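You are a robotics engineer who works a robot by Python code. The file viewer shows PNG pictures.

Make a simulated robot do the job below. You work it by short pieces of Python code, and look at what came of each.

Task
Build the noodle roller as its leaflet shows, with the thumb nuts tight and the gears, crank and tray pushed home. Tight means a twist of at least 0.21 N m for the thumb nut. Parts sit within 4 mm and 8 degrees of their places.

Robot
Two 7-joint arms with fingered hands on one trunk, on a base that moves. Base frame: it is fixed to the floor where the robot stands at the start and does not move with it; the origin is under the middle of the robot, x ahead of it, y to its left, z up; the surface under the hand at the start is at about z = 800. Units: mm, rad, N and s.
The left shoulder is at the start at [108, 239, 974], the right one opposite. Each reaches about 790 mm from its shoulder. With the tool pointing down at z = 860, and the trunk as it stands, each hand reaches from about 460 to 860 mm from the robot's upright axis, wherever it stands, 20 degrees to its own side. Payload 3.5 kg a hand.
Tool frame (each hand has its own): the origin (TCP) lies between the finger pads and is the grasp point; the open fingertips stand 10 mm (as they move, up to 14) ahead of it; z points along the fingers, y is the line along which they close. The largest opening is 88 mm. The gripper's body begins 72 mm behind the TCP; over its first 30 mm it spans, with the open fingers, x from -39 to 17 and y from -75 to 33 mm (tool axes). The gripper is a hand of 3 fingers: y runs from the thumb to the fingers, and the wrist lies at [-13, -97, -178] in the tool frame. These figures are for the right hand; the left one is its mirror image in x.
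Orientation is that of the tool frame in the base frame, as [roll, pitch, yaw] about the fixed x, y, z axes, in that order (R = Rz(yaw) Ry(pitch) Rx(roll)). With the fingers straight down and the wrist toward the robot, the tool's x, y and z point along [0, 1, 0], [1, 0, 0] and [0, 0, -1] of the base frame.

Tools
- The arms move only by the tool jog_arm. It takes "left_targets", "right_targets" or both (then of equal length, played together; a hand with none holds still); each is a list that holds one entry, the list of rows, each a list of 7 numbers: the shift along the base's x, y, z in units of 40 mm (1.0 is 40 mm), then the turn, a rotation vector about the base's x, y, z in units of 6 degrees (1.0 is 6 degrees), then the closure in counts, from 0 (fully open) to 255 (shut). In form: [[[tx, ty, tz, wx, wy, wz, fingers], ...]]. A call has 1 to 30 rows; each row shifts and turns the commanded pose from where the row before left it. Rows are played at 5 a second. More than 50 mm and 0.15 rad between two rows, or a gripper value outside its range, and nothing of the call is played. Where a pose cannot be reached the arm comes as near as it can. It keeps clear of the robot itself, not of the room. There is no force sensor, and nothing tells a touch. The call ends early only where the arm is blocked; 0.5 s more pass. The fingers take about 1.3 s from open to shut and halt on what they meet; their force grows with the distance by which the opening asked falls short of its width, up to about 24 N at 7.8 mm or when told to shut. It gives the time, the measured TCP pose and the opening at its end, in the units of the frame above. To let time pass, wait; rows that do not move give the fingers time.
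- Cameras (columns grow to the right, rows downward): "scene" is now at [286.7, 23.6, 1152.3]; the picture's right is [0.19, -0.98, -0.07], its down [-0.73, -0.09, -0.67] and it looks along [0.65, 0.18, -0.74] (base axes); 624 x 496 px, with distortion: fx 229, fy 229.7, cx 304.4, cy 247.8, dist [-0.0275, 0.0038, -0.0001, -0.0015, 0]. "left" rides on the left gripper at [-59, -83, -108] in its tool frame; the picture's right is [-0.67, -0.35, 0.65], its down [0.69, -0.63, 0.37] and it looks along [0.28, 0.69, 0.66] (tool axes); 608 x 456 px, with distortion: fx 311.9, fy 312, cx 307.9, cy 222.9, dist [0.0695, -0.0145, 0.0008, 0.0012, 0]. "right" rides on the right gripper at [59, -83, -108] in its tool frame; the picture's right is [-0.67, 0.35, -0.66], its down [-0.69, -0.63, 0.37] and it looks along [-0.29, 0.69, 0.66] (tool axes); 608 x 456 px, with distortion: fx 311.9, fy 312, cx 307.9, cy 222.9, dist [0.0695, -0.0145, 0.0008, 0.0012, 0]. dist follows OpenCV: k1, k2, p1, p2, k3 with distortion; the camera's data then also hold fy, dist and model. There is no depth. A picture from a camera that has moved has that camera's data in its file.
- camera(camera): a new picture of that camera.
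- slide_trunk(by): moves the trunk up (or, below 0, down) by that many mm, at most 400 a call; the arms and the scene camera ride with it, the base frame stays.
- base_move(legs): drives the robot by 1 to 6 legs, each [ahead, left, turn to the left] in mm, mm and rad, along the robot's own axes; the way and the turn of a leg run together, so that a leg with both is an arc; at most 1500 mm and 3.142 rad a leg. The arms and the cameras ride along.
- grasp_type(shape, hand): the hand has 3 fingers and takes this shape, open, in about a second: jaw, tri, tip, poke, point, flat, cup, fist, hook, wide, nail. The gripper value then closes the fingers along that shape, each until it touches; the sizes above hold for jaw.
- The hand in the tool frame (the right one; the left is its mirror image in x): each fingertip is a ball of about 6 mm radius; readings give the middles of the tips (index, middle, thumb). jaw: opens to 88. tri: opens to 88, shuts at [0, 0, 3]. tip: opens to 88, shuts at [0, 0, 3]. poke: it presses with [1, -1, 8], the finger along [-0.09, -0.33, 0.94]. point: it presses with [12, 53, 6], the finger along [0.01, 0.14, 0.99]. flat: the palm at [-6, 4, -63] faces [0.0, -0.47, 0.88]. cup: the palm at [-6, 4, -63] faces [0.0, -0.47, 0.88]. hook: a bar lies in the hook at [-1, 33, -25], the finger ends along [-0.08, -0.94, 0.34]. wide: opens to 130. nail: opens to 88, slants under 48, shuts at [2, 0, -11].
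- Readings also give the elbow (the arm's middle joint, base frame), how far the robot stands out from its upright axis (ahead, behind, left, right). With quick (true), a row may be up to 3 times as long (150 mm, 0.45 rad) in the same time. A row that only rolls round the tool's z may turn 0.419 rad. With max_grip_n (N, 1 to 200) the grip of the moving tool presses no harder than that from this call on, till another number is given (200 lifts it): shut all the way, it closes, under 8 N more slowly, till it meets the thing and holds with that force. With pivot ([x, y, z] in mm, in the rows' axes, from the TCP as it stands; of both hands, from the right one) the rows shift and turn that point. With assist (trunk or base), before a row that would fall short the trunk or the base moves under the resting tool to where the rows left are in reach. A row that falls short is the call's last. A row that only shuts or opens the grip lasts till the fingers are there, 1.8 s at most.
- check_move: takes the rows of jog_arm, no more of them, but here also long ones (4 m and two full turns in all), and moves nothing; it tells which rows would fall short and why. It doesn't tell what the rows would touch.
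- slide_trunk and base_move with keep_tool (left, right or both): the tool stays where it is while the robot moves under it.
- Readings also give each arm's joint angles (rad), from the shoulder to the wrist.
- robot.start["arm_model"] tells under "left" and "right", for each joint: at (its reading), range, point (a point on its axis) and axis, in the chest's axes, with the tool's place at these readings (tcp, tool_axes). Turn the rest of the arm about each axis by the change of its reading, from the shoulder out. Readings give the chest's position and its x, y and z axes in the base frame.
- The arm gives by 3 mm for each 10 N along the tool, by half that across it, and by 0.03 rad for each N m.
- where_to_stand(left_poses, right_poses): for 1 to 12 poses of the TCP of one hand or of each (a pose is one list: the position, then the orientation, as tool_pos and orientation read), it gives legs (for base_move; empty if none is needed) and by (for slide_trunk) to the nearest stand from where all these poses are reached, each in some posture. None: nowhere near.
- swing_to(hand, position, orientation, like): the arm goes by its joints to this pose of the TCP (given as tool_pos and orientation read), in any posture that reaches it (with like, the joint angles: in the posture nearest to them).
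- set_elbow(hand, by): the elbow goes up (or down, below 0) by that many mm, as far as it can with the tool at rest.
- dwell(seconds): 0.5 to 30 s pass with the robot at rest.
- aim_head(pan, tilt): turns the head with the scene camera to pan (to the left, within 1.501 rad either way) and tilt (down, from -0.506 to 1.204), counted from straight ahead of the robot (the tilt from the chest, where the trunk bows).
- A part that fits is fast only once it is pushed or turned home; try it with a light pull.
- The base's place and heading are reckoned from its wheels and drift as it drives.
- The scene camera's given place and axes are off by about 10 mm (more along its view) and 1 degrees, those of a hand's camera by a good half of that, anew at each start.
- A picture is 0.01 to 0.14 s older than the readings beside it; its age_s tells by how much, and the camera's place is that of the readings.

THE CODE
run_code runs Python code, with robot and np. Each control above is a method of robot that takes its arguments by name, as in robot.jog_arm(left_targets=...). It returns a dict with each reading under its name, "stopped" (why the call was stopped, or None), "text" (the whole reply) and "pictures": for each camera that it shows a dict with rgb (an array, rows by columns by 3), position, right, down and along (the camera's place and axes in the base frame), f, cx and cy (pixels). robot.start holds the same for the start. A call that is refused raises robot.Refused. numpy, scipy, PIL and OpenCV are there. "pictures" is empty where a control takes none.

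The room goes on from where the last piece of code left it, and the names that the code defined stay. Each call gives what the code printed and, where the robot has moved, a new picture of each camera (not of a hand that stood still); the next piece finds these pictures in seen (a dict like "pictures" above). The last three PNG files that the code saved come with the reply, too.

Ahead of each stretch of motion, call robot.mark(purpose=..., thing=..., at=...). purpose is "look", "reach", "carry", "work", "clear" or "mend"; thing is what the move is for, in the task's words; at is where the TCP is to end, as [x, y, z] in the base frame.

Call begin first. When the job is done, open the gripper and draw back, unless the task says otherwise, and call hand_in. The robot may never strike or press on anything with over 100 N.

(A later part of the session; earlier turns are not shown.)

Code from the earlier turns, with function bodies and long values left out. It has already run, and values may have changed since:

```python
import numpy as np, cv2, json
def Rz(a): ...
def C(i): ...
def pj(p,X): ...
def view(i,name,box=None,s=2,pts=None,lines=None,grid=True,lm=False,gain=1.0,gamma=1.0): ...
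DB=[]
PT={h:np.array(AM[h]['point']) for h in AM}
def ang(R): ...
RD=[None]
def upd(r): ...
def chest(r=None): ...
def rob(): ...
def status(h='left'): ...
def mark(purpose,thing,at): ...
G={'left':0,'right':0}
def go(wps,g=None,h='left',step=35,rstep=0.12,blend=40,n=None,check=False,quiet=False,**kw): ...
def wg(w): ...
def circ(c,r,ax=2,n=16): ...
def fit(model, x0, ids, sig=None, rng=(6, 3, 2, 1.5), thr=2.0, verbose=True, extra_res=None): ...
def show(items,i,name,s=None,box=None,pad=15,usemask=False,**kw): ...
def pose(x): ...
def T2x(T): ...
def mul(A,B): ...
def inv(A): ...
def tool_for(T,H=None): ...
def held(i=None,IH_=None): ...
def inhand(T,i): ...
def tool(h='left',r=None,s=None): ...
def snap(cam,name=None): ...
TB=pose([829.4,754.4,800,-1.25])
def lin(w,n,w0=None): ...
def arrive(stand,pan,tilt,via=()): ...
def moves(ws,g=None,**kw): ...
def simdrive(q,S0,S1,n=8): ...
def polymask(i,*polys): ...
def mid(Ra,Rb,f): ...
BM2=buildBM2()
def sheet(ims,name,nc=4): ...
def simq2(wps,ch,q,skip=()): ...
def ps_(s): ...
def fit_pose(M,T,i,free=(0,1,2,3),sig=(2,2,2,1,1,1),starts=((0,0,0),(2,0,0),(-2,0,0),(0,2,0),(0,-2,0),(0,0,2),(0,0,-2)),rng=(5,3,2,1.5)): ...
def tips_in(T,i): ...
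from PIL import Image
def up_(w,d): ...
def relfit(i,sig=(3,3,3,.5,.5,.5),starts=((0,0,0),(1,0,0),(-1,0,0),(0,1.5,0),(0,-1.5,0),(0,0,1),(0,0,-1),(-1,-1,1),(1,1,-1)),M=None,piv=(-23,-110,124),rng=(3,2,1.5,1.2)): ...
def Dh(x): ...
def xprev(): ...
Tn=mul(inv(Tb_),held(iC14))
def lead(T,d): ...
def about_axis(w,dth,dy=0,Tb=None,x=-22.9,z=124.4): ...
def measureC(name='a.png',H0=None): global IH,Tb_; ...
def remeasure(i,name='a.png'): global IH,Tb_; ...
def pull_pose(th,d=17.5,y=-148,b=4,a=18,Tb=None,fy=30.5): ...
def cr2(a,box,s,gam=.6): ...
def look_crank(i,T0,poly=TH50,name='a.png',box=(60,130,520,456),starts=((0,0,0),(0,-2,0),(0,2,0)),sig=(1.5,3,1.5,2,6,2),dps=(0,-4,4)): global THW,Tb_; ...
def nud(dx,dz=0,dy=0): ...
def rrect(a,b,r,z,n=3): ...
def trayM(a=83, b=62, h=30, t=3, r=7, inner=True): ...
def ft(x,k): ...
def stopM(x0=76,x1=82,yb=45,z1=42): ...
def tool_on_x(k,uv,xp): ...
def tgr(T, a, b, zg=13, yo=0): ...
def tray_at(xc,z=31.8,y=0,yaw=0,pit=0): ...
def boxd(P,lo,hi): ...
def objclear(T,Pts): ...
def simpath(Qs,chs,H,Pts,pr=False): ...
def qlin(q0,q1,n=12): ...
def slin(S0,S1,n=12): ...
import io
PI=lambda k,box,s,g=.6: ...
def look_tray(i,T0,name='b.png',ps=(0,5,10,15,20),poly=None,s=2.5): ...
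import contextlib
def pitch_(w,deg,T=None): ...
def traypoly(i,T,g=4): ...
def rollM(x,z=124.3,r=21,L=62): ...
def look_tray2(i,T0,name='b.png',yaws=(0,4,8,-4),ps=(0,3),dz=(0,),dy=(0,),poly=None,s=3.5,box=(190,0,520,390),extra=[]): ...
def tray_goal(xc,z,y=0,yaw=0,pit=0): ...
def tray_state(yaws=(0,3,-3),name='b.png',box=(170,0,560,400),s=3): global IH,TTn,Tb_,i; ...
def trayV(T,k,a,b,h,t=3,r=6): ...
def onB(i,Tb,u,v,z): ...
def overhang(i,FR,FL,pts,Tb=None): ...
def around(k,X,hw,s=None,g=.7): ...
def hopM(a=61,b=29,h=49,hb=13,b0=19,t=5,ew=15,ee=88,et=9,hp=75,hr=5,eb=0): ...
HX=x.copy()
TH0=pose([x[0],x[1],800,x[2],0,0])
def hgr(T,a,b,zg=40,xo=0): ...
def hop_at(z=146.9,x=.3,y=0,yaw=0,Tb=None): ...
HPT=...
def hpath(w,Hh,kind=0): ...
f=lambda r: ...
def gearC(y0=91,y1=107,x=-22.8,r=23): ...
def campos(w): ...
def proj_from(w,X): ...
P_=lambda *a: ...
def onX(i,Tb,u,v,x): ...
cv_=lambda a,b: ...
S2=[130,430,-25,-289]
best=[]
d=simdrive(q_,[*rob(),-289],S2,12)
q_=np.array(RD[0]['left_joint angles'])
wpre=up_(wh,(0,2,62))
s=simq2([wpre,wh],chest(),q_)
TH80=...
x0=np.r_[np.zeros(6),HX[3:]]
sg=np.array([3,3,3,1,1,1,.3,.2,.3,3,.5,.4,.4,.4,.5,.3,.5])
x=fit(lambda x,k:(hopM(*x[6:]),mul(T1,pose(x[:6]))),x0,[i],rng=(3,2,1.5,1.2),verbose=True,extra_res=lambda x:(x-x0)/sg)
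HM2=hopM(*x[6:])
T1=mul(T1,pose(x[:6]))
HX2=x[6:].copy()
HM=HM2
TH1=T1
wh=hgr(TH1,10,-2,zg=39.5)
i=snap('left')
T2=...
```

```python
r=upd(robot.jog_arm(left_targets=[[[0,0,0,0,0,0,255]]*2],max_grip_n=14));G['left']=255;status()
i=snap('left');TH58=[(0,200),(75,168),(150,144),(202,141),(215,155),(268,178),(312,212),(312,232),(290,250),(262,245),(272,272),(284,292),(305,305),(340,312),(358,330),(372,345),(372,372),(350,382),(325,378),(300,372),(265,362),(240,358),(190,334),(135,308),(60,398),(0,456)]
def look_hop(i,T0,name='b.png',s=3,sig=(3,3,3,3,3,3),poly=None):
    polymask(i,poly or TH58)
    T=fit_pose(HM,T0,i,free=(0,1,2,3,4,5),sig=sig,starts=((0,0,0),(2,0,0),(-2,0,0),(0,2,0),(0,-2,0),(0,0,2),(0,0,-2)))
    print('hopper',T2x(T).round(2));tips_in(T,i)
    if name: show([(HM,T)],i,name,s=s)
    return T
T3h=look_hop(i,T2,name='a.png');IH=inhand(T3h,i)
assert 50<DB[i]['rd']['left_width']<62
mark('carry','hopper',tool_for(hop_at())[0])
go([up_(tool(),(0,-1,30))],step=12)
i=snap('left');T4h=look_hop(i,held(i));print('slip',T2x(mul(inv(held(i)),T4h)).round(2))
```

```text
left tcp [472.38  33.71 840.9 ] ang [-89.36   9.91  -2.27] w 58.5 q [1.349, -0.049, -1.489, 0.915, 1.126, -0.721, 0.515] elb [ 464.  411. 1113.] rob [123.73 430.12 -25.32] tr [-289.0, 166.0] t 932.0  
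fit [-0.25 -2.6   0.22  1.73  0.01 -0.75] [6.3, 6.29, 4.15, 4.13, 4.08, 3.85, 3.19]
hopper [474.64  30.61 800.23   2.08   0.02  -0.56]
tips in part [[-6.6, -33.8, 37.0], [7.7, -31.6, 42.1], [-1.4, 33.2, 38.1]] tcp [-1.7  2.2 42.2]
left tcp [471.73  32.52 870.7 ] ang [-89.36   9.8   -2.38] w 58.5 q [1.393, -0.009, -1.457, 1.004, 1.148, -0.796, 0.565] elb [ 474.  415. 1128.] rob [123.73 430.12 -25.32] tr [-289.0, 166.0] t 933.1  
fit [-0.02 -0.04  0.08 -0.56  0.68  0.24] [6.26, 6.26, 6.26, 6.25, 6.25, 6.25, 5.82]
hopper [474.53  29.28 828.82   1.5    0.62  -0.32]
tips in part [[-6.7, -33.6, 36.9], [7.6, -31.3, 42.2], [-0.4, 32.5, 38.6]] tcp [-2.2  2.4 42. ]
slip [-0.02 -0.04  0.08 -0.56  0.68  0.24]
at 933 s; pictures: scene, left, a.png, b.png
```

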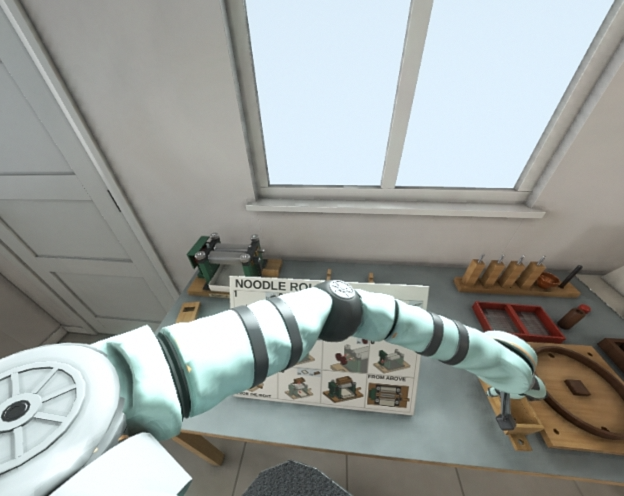

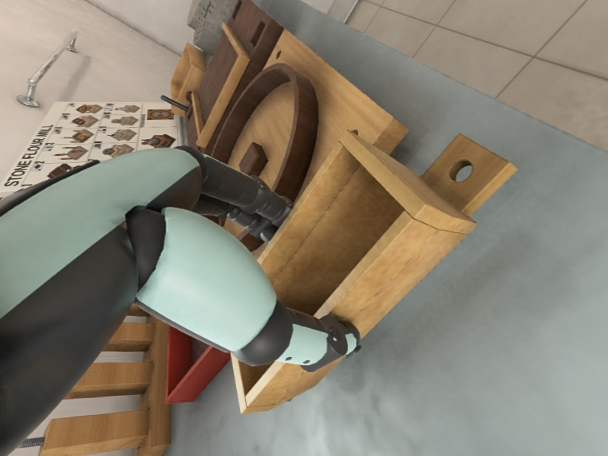

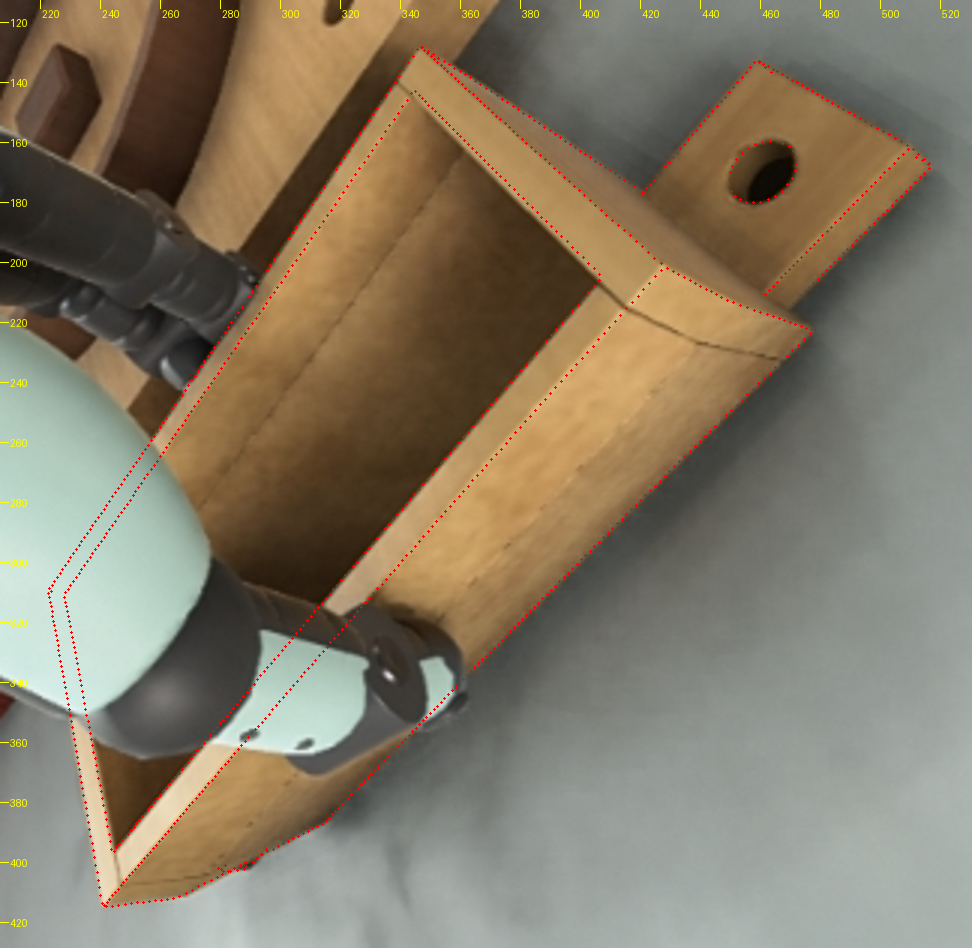

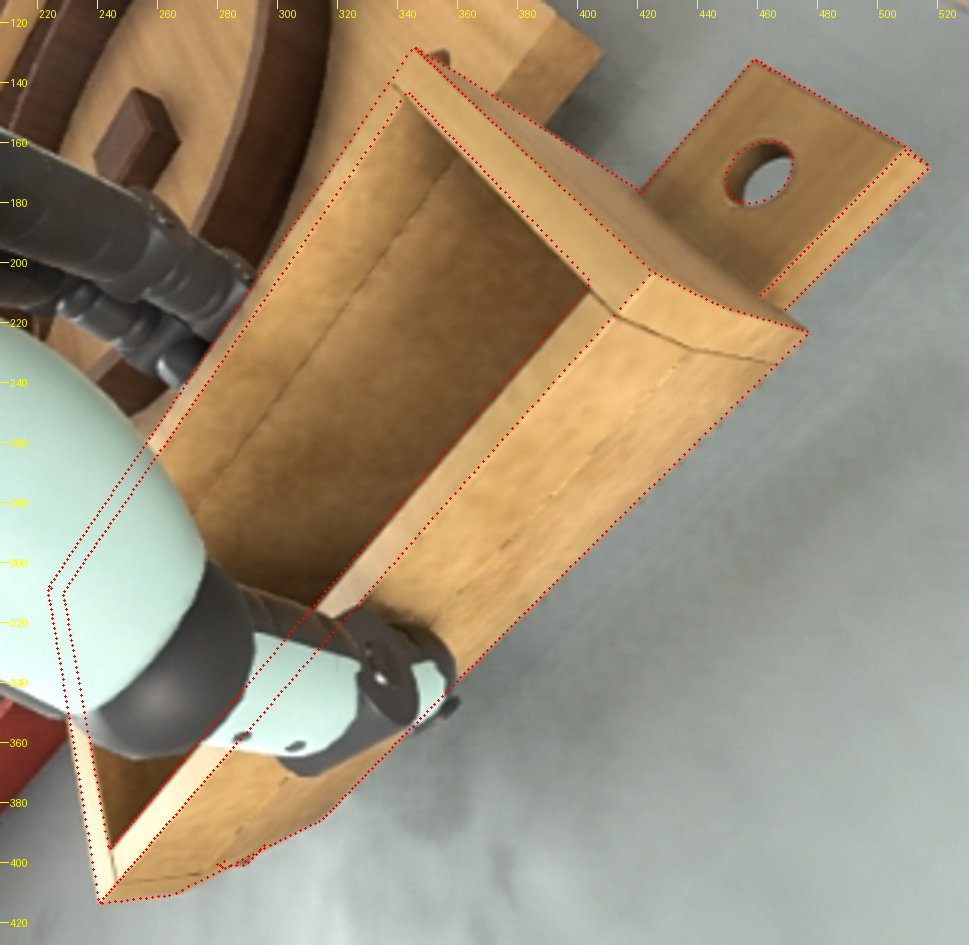

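```python
IH=inhand(T4h,i);q_=np.array(RD[0]['left_joint angles']);c2=chest();w0=tool()
wf=tool_for(hop_at(178));Rm_=lambda f:mid(w0[1],wf[1],f)
cands=dict(
 a=[(P_(500,20,960),Rm_(.03)),(P_(640,40,1050),Rm_(.2)),(P_(770,260,1080),Rm_(.6)),(P_(815,560,1070),Rm_(.9)),up_(wf,(0,-5,25)),wf],
 b=[(P_(495,25,980),Rm_(.03)),(P_(590,90,1110),Rm_(.2)),(P_(720,330,1135),Rm_(.6)),(P_(805,600,1085),Rm_(.9)),up_(wf,(0,-5,25)),wf],
 c=[(P_(500,20,970),Rm_(.03)),(P_(620,60,1085),Rm_(.2)),(P_(750,290,1105),Rm_(.6)),(P_(810,580,1075),Rm_(.9)),up_(wf,(0,-5,25)),wf])
for k,wps in cands.items():
    s=simq2(wps,c2,q_);print(k,ps_(s),'q6',round(max(q[5] for q in s['Q']),2),simpath(s['Q'],[c2]*len(s['Q']),IH,HPT))
```

```text
a err 0.0 mar 0.4 j2 tv 2.4 {} q [1.2, 1.67, -1.43, 1.49, 1.45, -0.89, 0.96] elb [468.0, 839.0, 1277.0] q6 -0.81 ({'sill': 66, 'table': 67, 'asm': 62, 'o_asm': 10, 'o_tab': 37}, 1)
b err 0.1 mar 0.4 j2 tv 2.0 {'leaf': 50} q [1.22, 1.67, -1.45, 1.49, 1.45, -0.89, 0.96] elb [468.0, 838.0, 1278.0] q6 -0.81 ({'leaf': 50, 'sill': 66, 'table': 67, 'asm': 62, 'o_asm': 10, 'o_leaf': 25, 'o_tab': 37}, 1)
c err 0.0 mar 0.4 j2 tv 2.1 {} q [1.21, 1.67, -1.43, 1.49, 1.45, -0.89, 0.96] elb [468.0, 839.0, 1277.0] q6 -0.81 ({'sill': 66, 'table': 67, 'asm': 62, 'o_asm': 10, 'o_leaf': 63, 'o_tab': 37}, 1)
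at 933 s; pictures: none, as the robot has not moved
```

```python
go(cands['c'],step=36,rstep=.1)
i=snap('left');j=snap('scene');iH1=i
T5h=look_hop(i,held(i),name=None);print('slip',T2x(mul(inv(held(i)),T5h)).round(2));IH=inhand(T5h,i)
def hoppoly(i,T,g=4):
    out=[]
    for P in (np.array([[a*62.4,b*w_,z] for a in(-1,1) for b in(-1,1) for w_,z in((29.3,49.4),(29.3,36),(19.2,0))]),np.array([[a*87.6,b*14.2,z] for a in(-1,1) for b in(-1,1) for z in(0,7)])):
        U=pj(C(i),T[0]+P@T[1].T);c=U.mean(0);U=U+(U-c)/np.linalg.norm(U-c,axis=1)[:,None]*g;out.append(cv2.convexHull(U.astype(np.int32))[:,0].tolist())
    return out
polymask(i,TH58,*hoppoly(i,T5h));Tb_=relfit(i,piv=(0,-75,150),rng=(6,4,2,1.5),starts=((0,0,0),(3,0,0),(-3,0,0),(0,3,0),(0,-3,0),(0,0,3),(0,0,-3)))
L=mul(inv(Tb_),T5h);print('hopper in base',T2x(L).round(2),[(L[0]+L[1]@[s_*75.36,0,0]).round(1).tolist() for s_ in(-1,1)])
show([(BM2,Tb_),(HM,T5h)],i,'b.png',s=3,box=(210,60,608,456))
```

```text
left tcp [ 827.62  753.41 1020.5 ] ang [-2.5  10.54 -1.75] w 55.5 q [1.183, 1.695, -1.396, 1.513, 1.452, -0.906, 0.956] elb [ 467.  844. 1281.] rob [123.73 430.12 -25.32] tr [-289.0, 166.0] t 939.7  
fit [-0.88 -0.36 -0.13  1.12  0.9   0.24] [5.6, 5.58, 5.58, 5.58, 5.58, 3.35, 3.29]
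hopper [828.82 755.69 979.22  89.51   0.83   0.42]
tips in part [[-7.1, -33.0, 37.1], [7.8, -32.9, 42.0], [-1.2, 32.6, 37.5]] tcp [-2.   2.9 42.1]
slip [-0.88 -0.36 -0.13  1.12  0.9   0.24]
4.31 [-1.41 -2.    0.52  0.59  1.05 -0.11]
4.2 [ 0.05 -2.19 -0.22  0.09  0.34  0.23]
3.81 [-0.07 -1.12 -0.46 -0.03  0.31 -0.15]
3.79 [-0.06 -1.06 -0.46 -0.02  0.31 -0.18]
hopper in base [  1.08   3.22 178.88  90.16   0.72  -0.63] [[1.3, -72.1, 179.8], [0.9, 78.6, 177.9]]
at 940 s; pictures: scene, left, b.png
```

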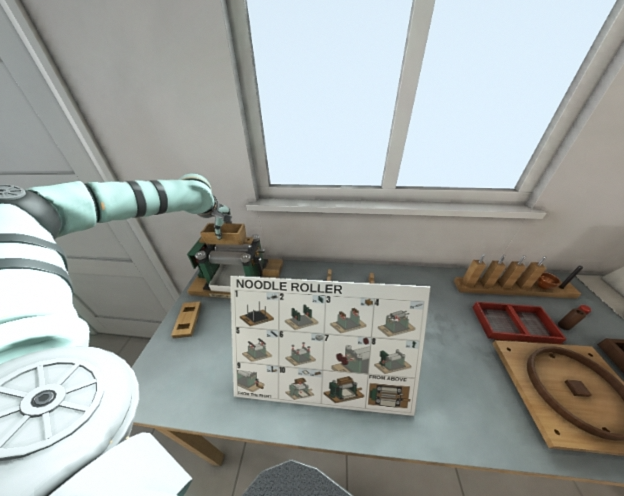

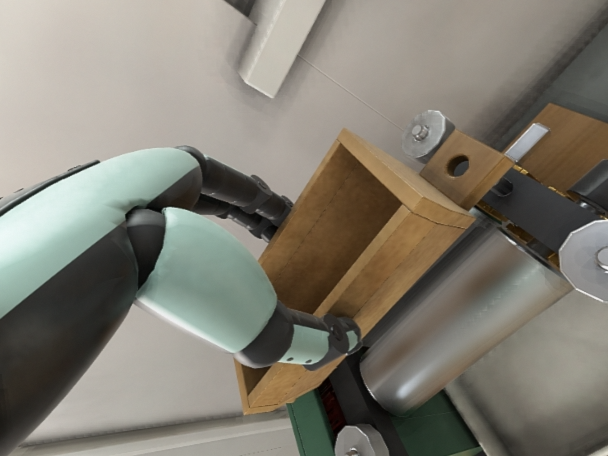

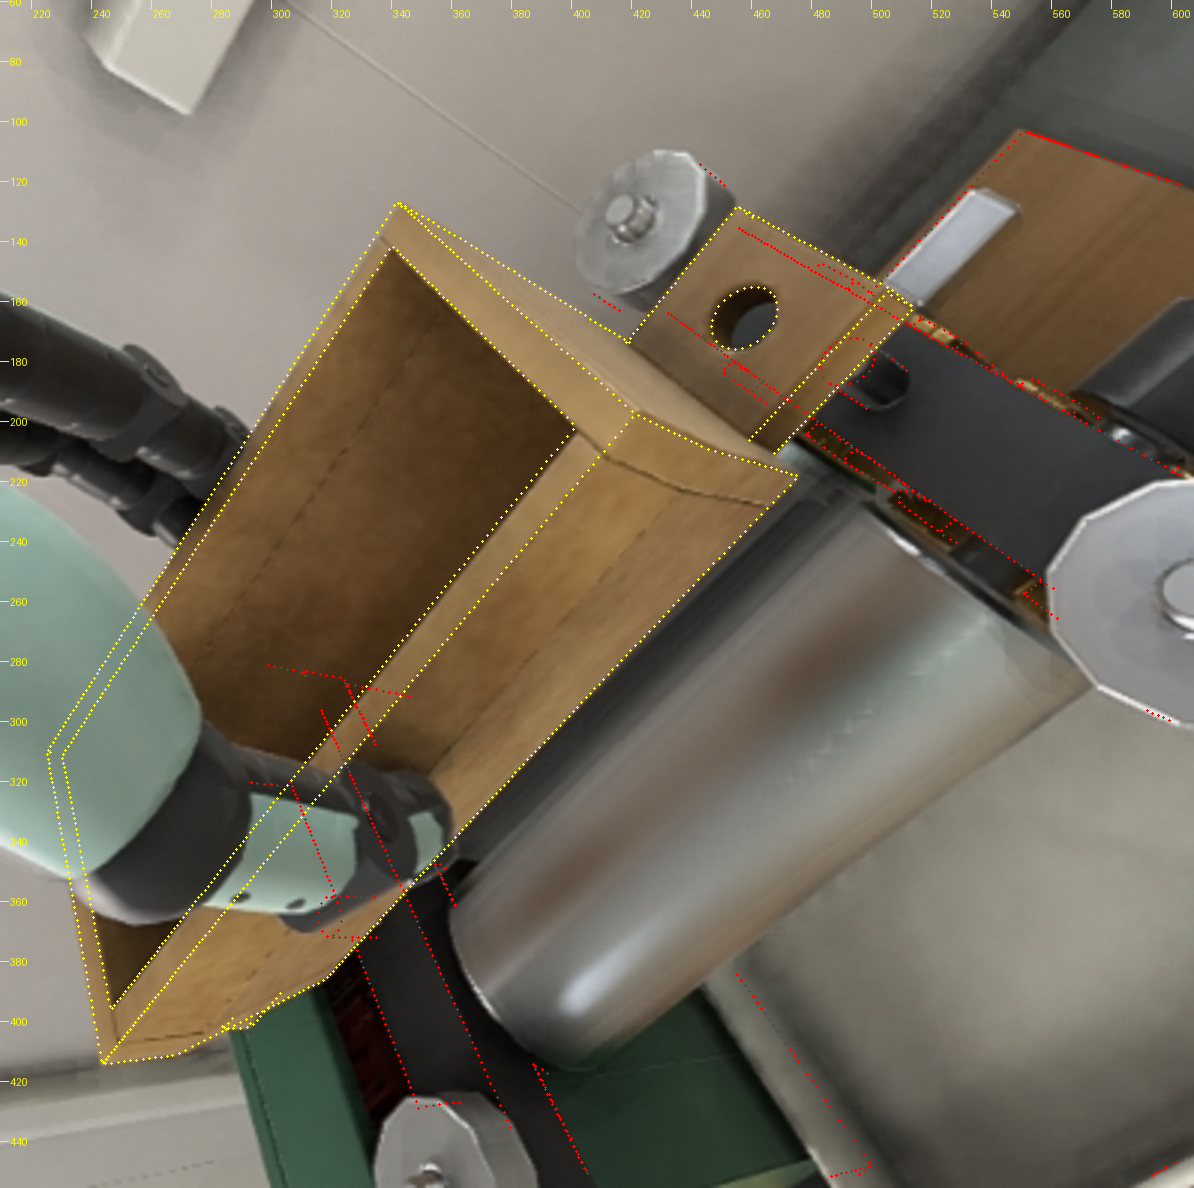

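```python
print(len(BM2['E']),BM2['cyl'])
print(PT if not callable(PT) else 'fn')
ims=[view(i,'t.png',box=b,s=8,gamma=.5) or Image.open('t.png').copy() for b in ((395,100,465,170),(470,150,540,220),(538,220,608,290),(320,386,390,456))]
ims=[]
for b in ((395,100,465,170),(470,150,540,220),(538,220,608,290),(320,386,390,456)):
    view(i,'t.png',box=b,s=10,gamma=.5);ims.append(Image.open('t.png').copy())
sheet(ims,'a.png',2)
```

```text
452 [(array([-54., -75., 135.]), array([-54., -75., 150.]), 3.95), (array([ 54., -75., 135.]), array([ 54., -75., 150.]), 3.95), (array([-54.,  75., 135.]), array([-54.,  75., 150.]), 3.95), (array([ 54.,  75., 135.]), array([ 54.,  75., 150.]), 3.95), (array([  0.3,  74.8, 146.9]), array([  0.3,  74.8, 161.4]), 4), (array([  0.3, -75.2, 146.9]), array([  0.3, -75.2, 161.4]), 4), (array([-53.6, -75.2, 151. ]), array([-53.6, -75.2, 161.8]), 15.0), (array([-53.7,  74.8, 151. ]), array([-53.7,  74.8, 161.8]), 15.0), (array([ 54.3, -75.2, 151. ]), array([ 54.3, -75.2, 161.8]), 15.0), (array([ 54.3,  74.8, 151. ]), array([ 54.3,  74.8, 161.8]), 15.0)]
{'left': array([[ 36.1, 171.4,   0.5],
       [ 22.9, 237.3,   5.2],
       [  2.5, 325.3,   8.1],
       [-37.9, 531.3,  42.6],
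       [-11.5, 523.1, 134.5],
       [ 51. , 450.5, 303.6],
       [ 98.1, 450.6, 275.3]]), 'right': array([[  36.3, -174.6,   -0.1],
       [  44.4, -230.8,   36.2],
       [  77.3, -249.1,  118.4],
       [ 157.4, -263.5,  315. ],
       [ 169.5, -170.1,  333.3],
       [ 171.7,   23.5,  315.7],
       [ 218.8,   23.6,  287.3]])}
at 940 s; pictures: t.png, a.png
```

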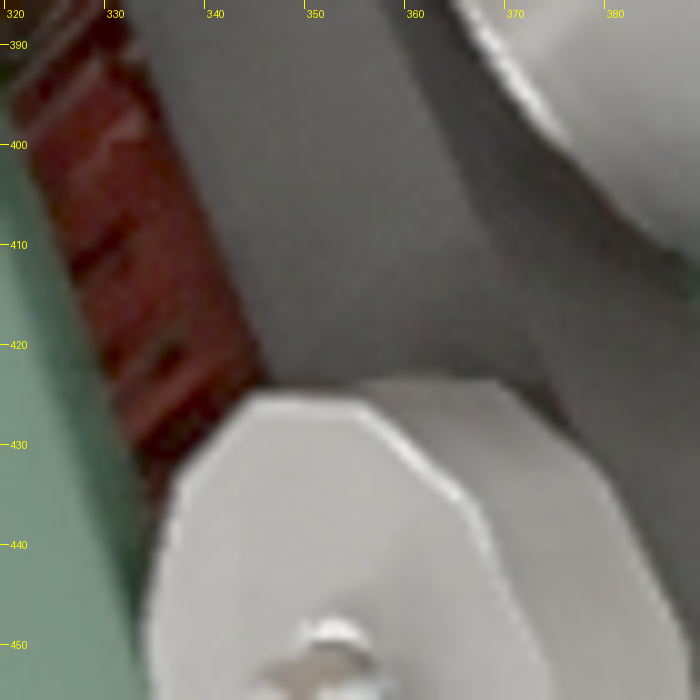

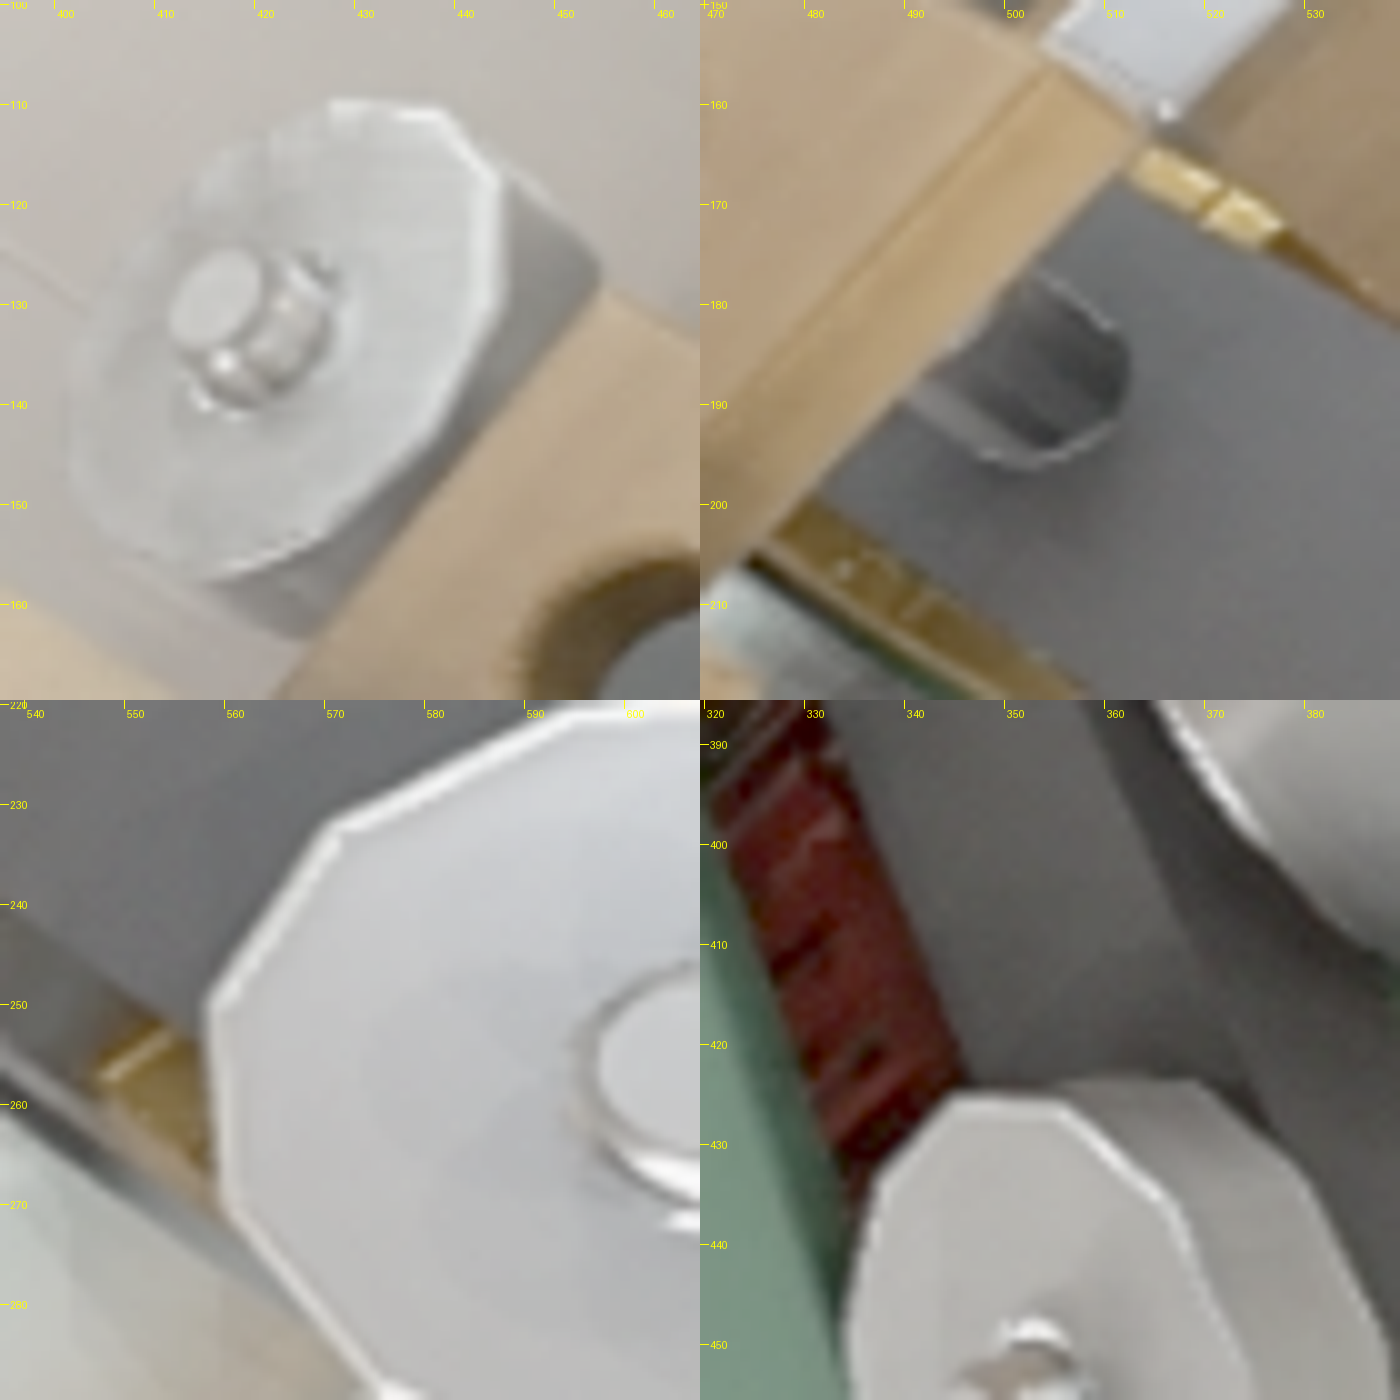

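```python
from scipy.optimize import least_squares
Pv=pose([0,-75,150,0,0,0]);Dm=lambda x:mul(TB,mul(mul(Pv,pose(x)),inv(Pv)))
PB=np.array([[54.3,-75.2,167.2],[.3,-75.2,146.9],[-53.6,-75.2,167.2],[-53.7,74.8,167.2],[95,-150,26.6]]);UB=np.array([[416.3,129.3],[503.2,188],[608,256.2],[348.5,457.5],[550.2,102.8]]);wt_=np.array([1,1,.7,.4,.6])[:,None]
def rr(x):
    T=Dm(x);return np.r_[((pj(C(i),T[0]+PB@T[1].T)-UB)*wt_).ravel()/.5,x/np.array([4,4,4,.6,.6,.6])]
o=least_squares(rr,np.zeros(6));print(o.x.round(2),(pj(C(i),Dm(o.x)[0]+PB@Dm(o.x)[1].T)-UB).round(1).tolist())
L=mul(inv(Dm(o.x)),T5h);print('hopper in base',T2x(L).round(2),[(L[0]+L[1]@[s_*75.36,0,0]).round(1).tolist() for s_ in(-1,1)])
E=[]
for (x_,y_) in ((54.3,-75.2),(-53.6,-75.2),(-53.7,74.8),(54.3,74.8)): E+=circ([x_,y_,167.2],2.9,2,14)
for y_ in (-75.2,74.8): E+=circ([.3,y_,146.9],4,2,14)
BM3=dict(BM2);BM3['E']=BM2['E']+E;BM3['cyl']=BM2['cyl'][:6]+[(np.array([-22.8,-59,124.3]),np.array([-22.8,59,124.3]),21)]
polymask(i,TH58,*hoppoly(i,T5h,2))
Tb_=relfit(i,M=BM3,piv=(0,-75,150),rng=(3,2,1.5,1.2),starts=(tuple(o.x[:3]),(0,-2,0),(-1.4,-2,.5),(1,-2,-.5)))
L=mul(inv(Tb_),T5h);print('hopper in base',T2x(L).round(2),[(L[0]+L[1]@[s_*75.36,0,0]).round(1).tolist() for s_ in(-1,1)])
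show([(BM3,Tb_)],i,'b.png',s=5,box=(390,90,608,310),gamma=.6,usemask=True)
```

```text
[-0.08 -1.98  0.01 -0.29  0.18  0.09] [[0.3, 0.1], [0.6, 0.8], [-0.6, -1.0], [-1.9, 1.3], [-0.8, -1.6]]
hopper in base [ -1.02   3.3  179.09  91.05   0.92   0.24] [[0.4, -72.0, 180.3], [-2.4, 78.6, 177.9]]
3.95 [ 0.04 -2.18 -0.2   0.07  0.34  0.24]
3.95 [ 0.05 -2.18 -0.19  0.08  0.34  0.24]
3.95 [ 0.04 -2.18 -0.2   0.07  0.34  0.24]
3.94 [ 0.04 -2.18 -0.19  0.08  0.34  0.24]
hopper in base [ -0.72   3.58 179.09  90.69   1.07   0.09] [[0.2, -71.8, 180.5], [-1.6, 78.9, 177.7]]
at 940 s; pictures: b.png
```

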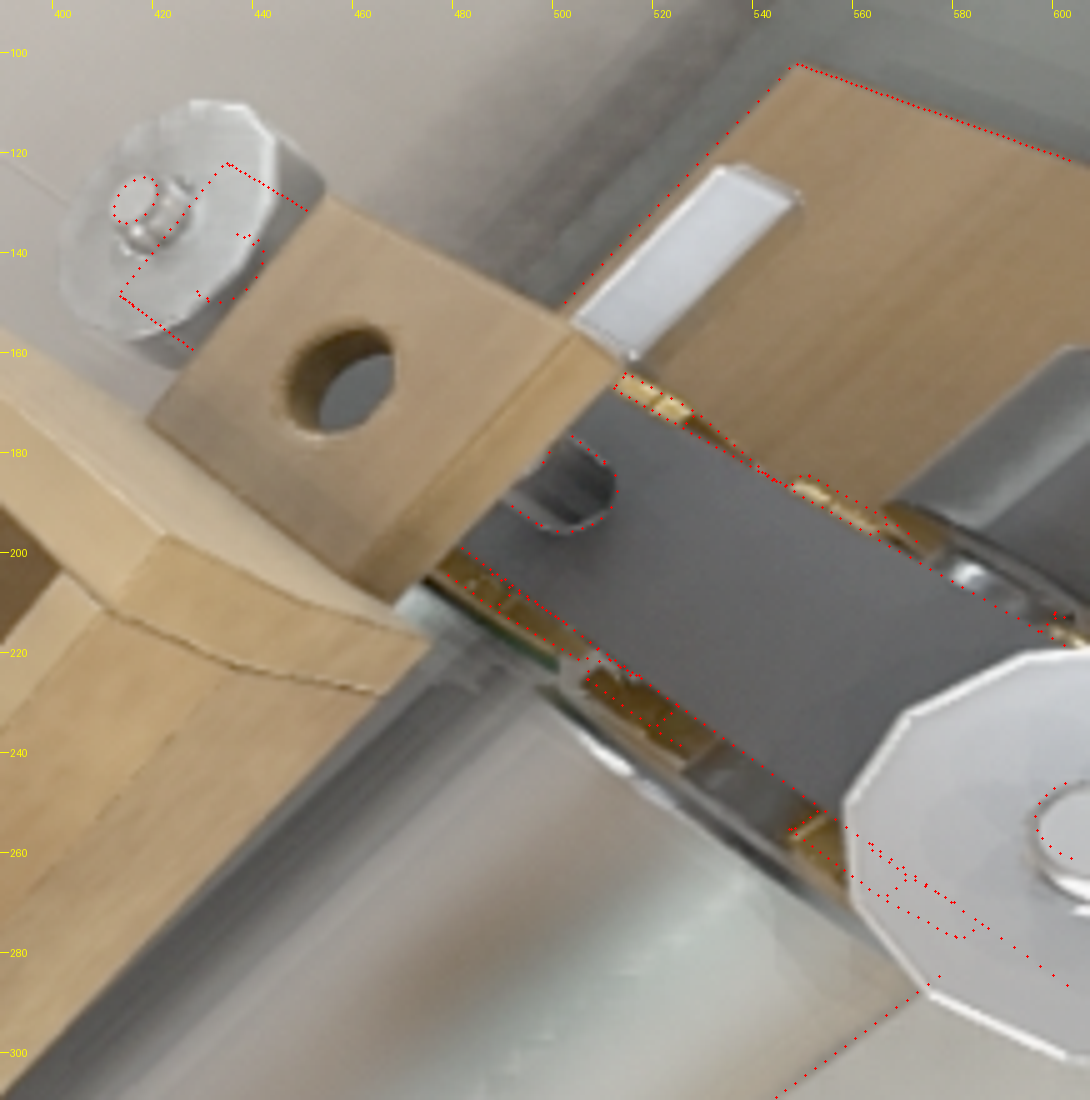

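```python
def hop_goal(z,x=.3,y=-.2,yaw=0): return tool_for(hop_at(z,x,y,yaw,Tb_))
def hop_state(name='b.png',box=(380,80,608,320),s=5):
    global i,Tb_,IH,Tn
    i=snap('left')
    with contextlib.redirect_stdout(io.StringIO()): Tn=look_hop(i,held(i),name=None)
    print('slip',T2x(mul(inv(held(i)),Tn)).round(2));IH=inhand(Tn,i)
    polymask(i,TH58,*hoppoly(i,Tn,2))
    Tb_=relfit(i,M=BM3,piv=(0,-75,150),sig=(3,3,3,.4,.4,.4),rng=(4,3,2,1.5,1.2),starts=((0,-2,0),(0,0,0),(1.5,-2,0),(-1.5,-2,0),(0,-2,1.5),(0,-2,-1.5),(0,-3.5,0)))
    L=mul(inv(Tb_),Tn);print('hopper in base',T2x(L).round(2),[(L[0]+L[1]@[s_*75.36,0,0]).round(1).tolist() for s_ in(-1,1)])
    DB[i]['mask']=DB[i]['mask'];show([(BM3,Tb_)],i,name,s=s,box=box,gamma=.6,usemask=True)
    return L
w=hop_goal(164.8);print(w[0]-tool()[0],ang(w[1]))
moves(lin(w,3));status()
L=hop_state()
```

```text
[  0.77  -4.49 -14.35] [-3.25 11.63 -1.77]
left tcp [ 827.14  749.02 1006.4 ] ang [-3.02 11.52 -2.04] w 56.1 q [1.164, 1.669, -1.403, 1.52, 1.384, -0.894, 1.004] elb [ 476.  844. 1271.] rob [123.73 430.12 -25.32] tr [-289.0, 166.0] t 941.5  
slip [ 0.3  -0.32  0.   -0.14 -0.16 -0.28]
3.96 [ 0.7  -2.71 -0.86  0.21  0.32  0.15]
3.94 [ 0.66 -2.71 -0.8   0.23  0.1   0.17]
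3.91 [ 0.62 -2.72 -0.78  0.23  0.04  0.19]
3.88 [ 0.53 -2.7  -0.71  0.24 -0.25  0.21]
hopper in base [  0.52  -1.76 163.96  89.95  -0.13  -0.37] [[0.5, -77.1, 163.8], [0.6, 73.6, 164.1]]
at 941 s; pictures: scene, left, b.png
```

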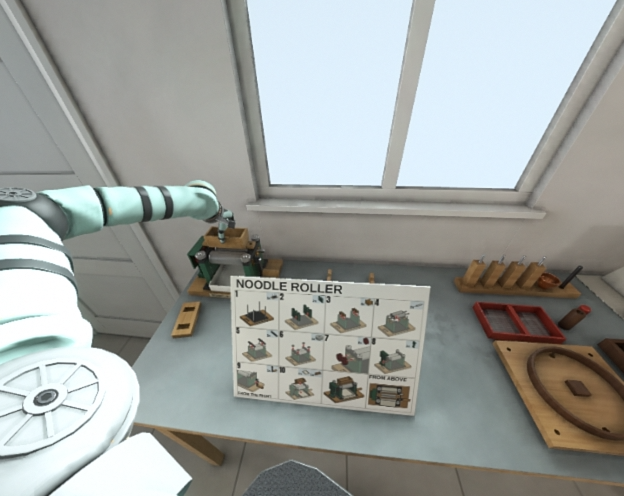

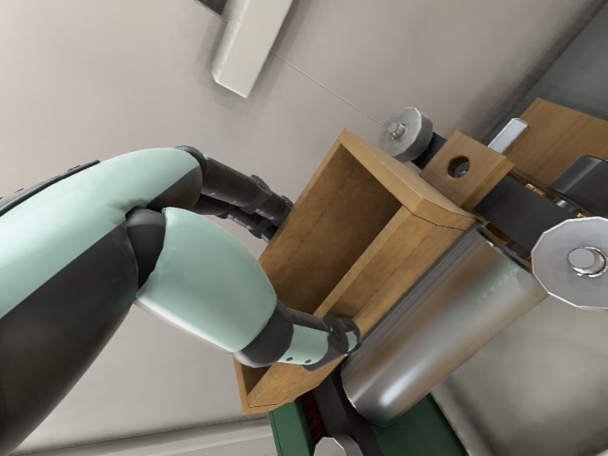

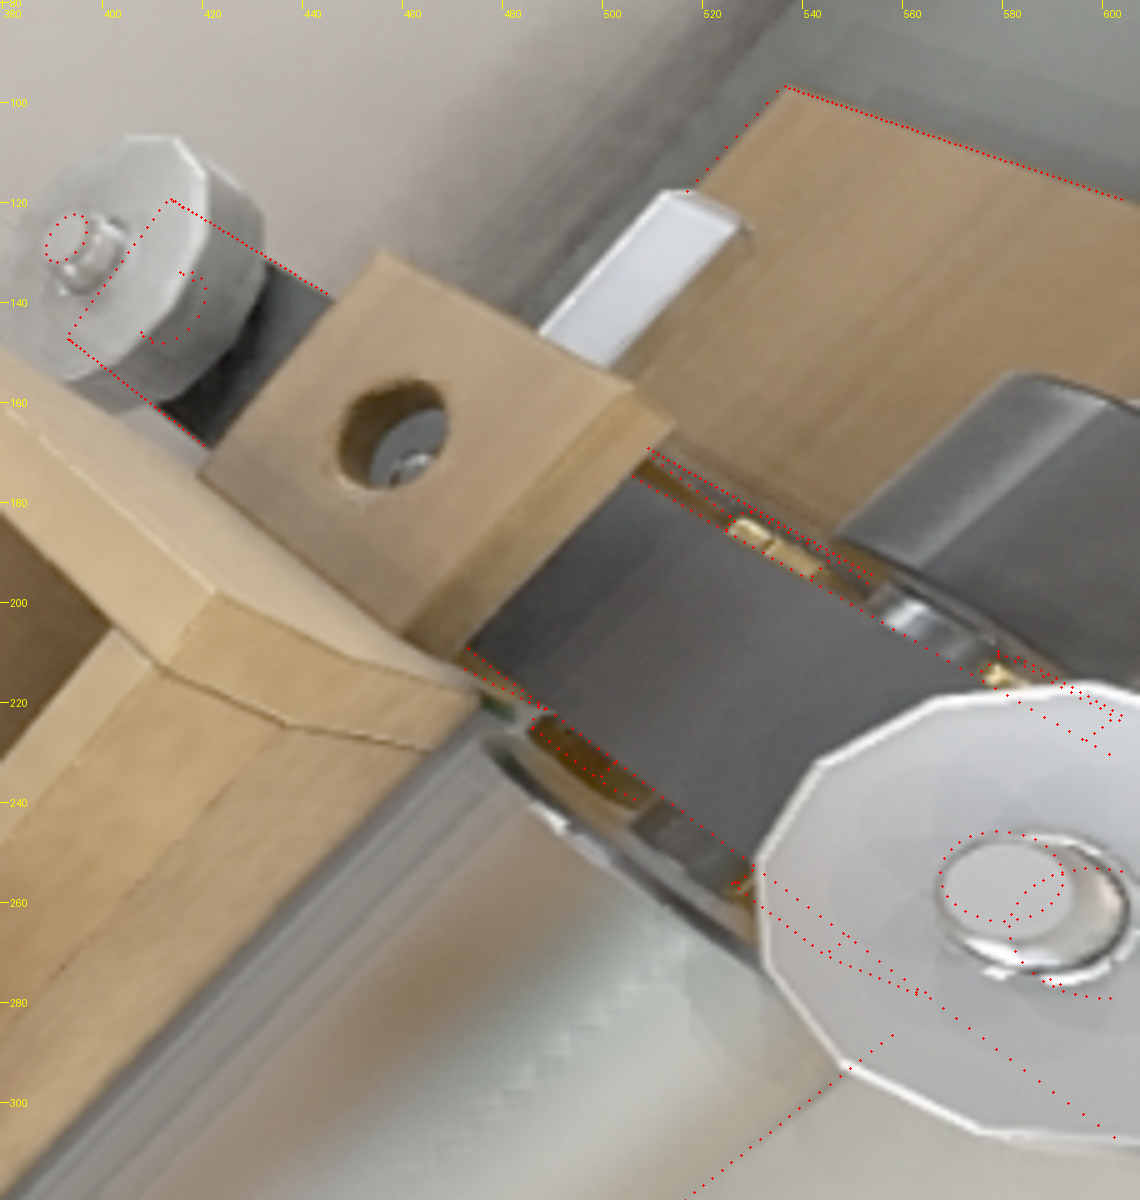

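```python
w0=tool();w1=up_(w0,TB[1]@[-.1,1.6,-1.2]);w2=up_(w1,(0,0,-6))
moves([w1]+lin(w2,3,w1));status()
L=hop_state()
```

```text
left tcp [825.95 748.65 999.3 ] ang [-3.13 11.63 -1.92] w 51.4 q [1.15, 1.66, -1.405, 1.513, 1.374, -0.878, 1.005] elb [ 472.  842. 1267.] rob [123.73 430.12 -25.32] tr [-289.0, 166.0] t 942.7  
slip [ 1.27 -0.2  -0.48 -0.25 -2.23 -0.3 ]
3.85 [ 1.6  -1.58 -1.09  0.32 -0.13  0.19]
3.84 [ 1.26 -1.25 -1.72 -0.07  0.12  0.15]
3.84 [ 1.61 -1.58 -1.1   0.32 -0.14  0.19]
3.83 [ 1.61 -1.58 -1.08  0.33 -0.16  0.2 ]
hopper in base [  0.92   0.56 157.3   89.6   -2.35  -0.22] [[0.4, -74.7, 154.2], [1.5, 75.9, 160.4]]
at 943 s; pictures: scene, left, b.png
```

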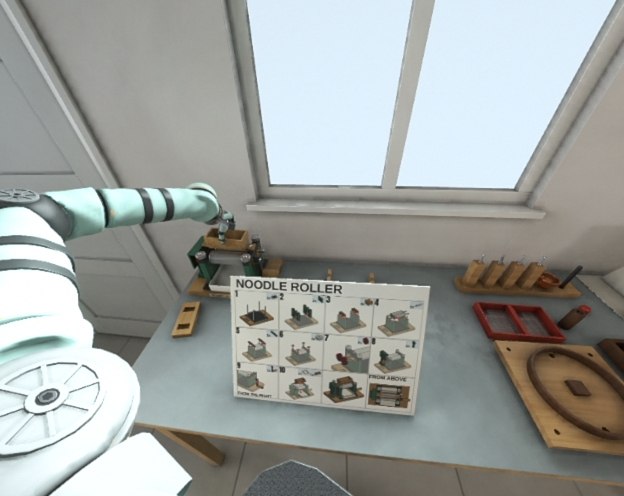

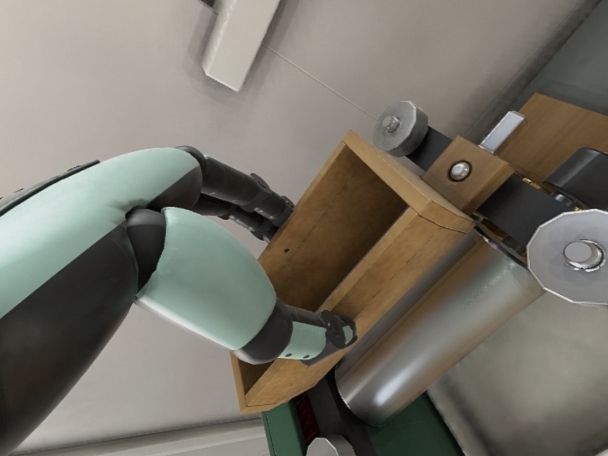

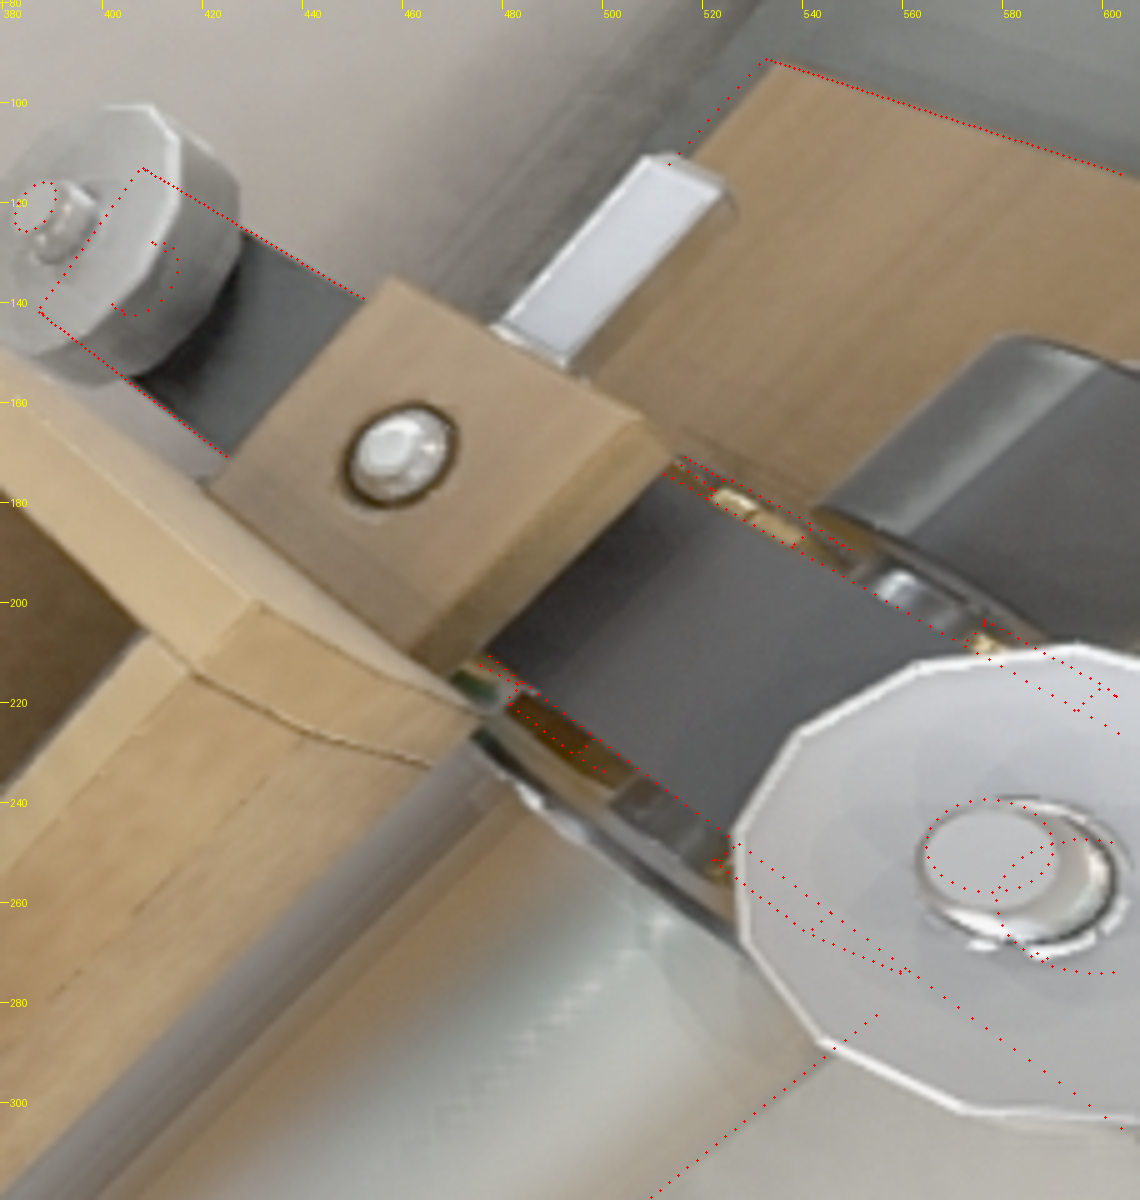

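```python
w0=tool();w1=(w0[0]+TB[1]@[-.8,-.6,-.8],Rz(np.radians(.6))@w0[1]);w2=up_(w1,(0,0,-1.2))
moves([w1,w2],max_grip_n=8);status()
L=hop_state();tips_in(Tn,i)
```

```text
left tcp [826.01 749.97 997.3 ] ang [-2.62 11.63 -1.7 ] w 51.6 q [1.147, 1.66, -1.407, 1.52, 1.361, -0.883, 1.028] elb [ 472.  842. 1267.] rob [123.83 430.1  -25.32] tr [-289.0, 166.0] t 943.4  
slip [-1.99 -0.12 -0.04 -0.1   3.64 -0.03]
3.85 [ 0.44 -1.58 -0.23  0.19  0.22  0.14]
3.85 [ 0.48 -1.6  -0.29  0.17  0.36  0.14]
3.85 [ 0.48 -1.61 -0.3   0.17  0.36  0.14]
3.85 [ 0.45 -1.6  -0.32  0.16  0.34  0.14]
hopper in base [ -0.49  -0.89 154.69  90.08   1.2   -0.56] [[-0.4, -76.2, 156.3], [-0.6, 74.5, 153.1]]
tips in part [[-7.8, -32.6, 38.8], [5.5, -28.8, 41.2], [-0.5, 31.7, 40.5]] tcp [-2.5  3.1 42.7]
at 943 s; pictures: scene, b.png
```

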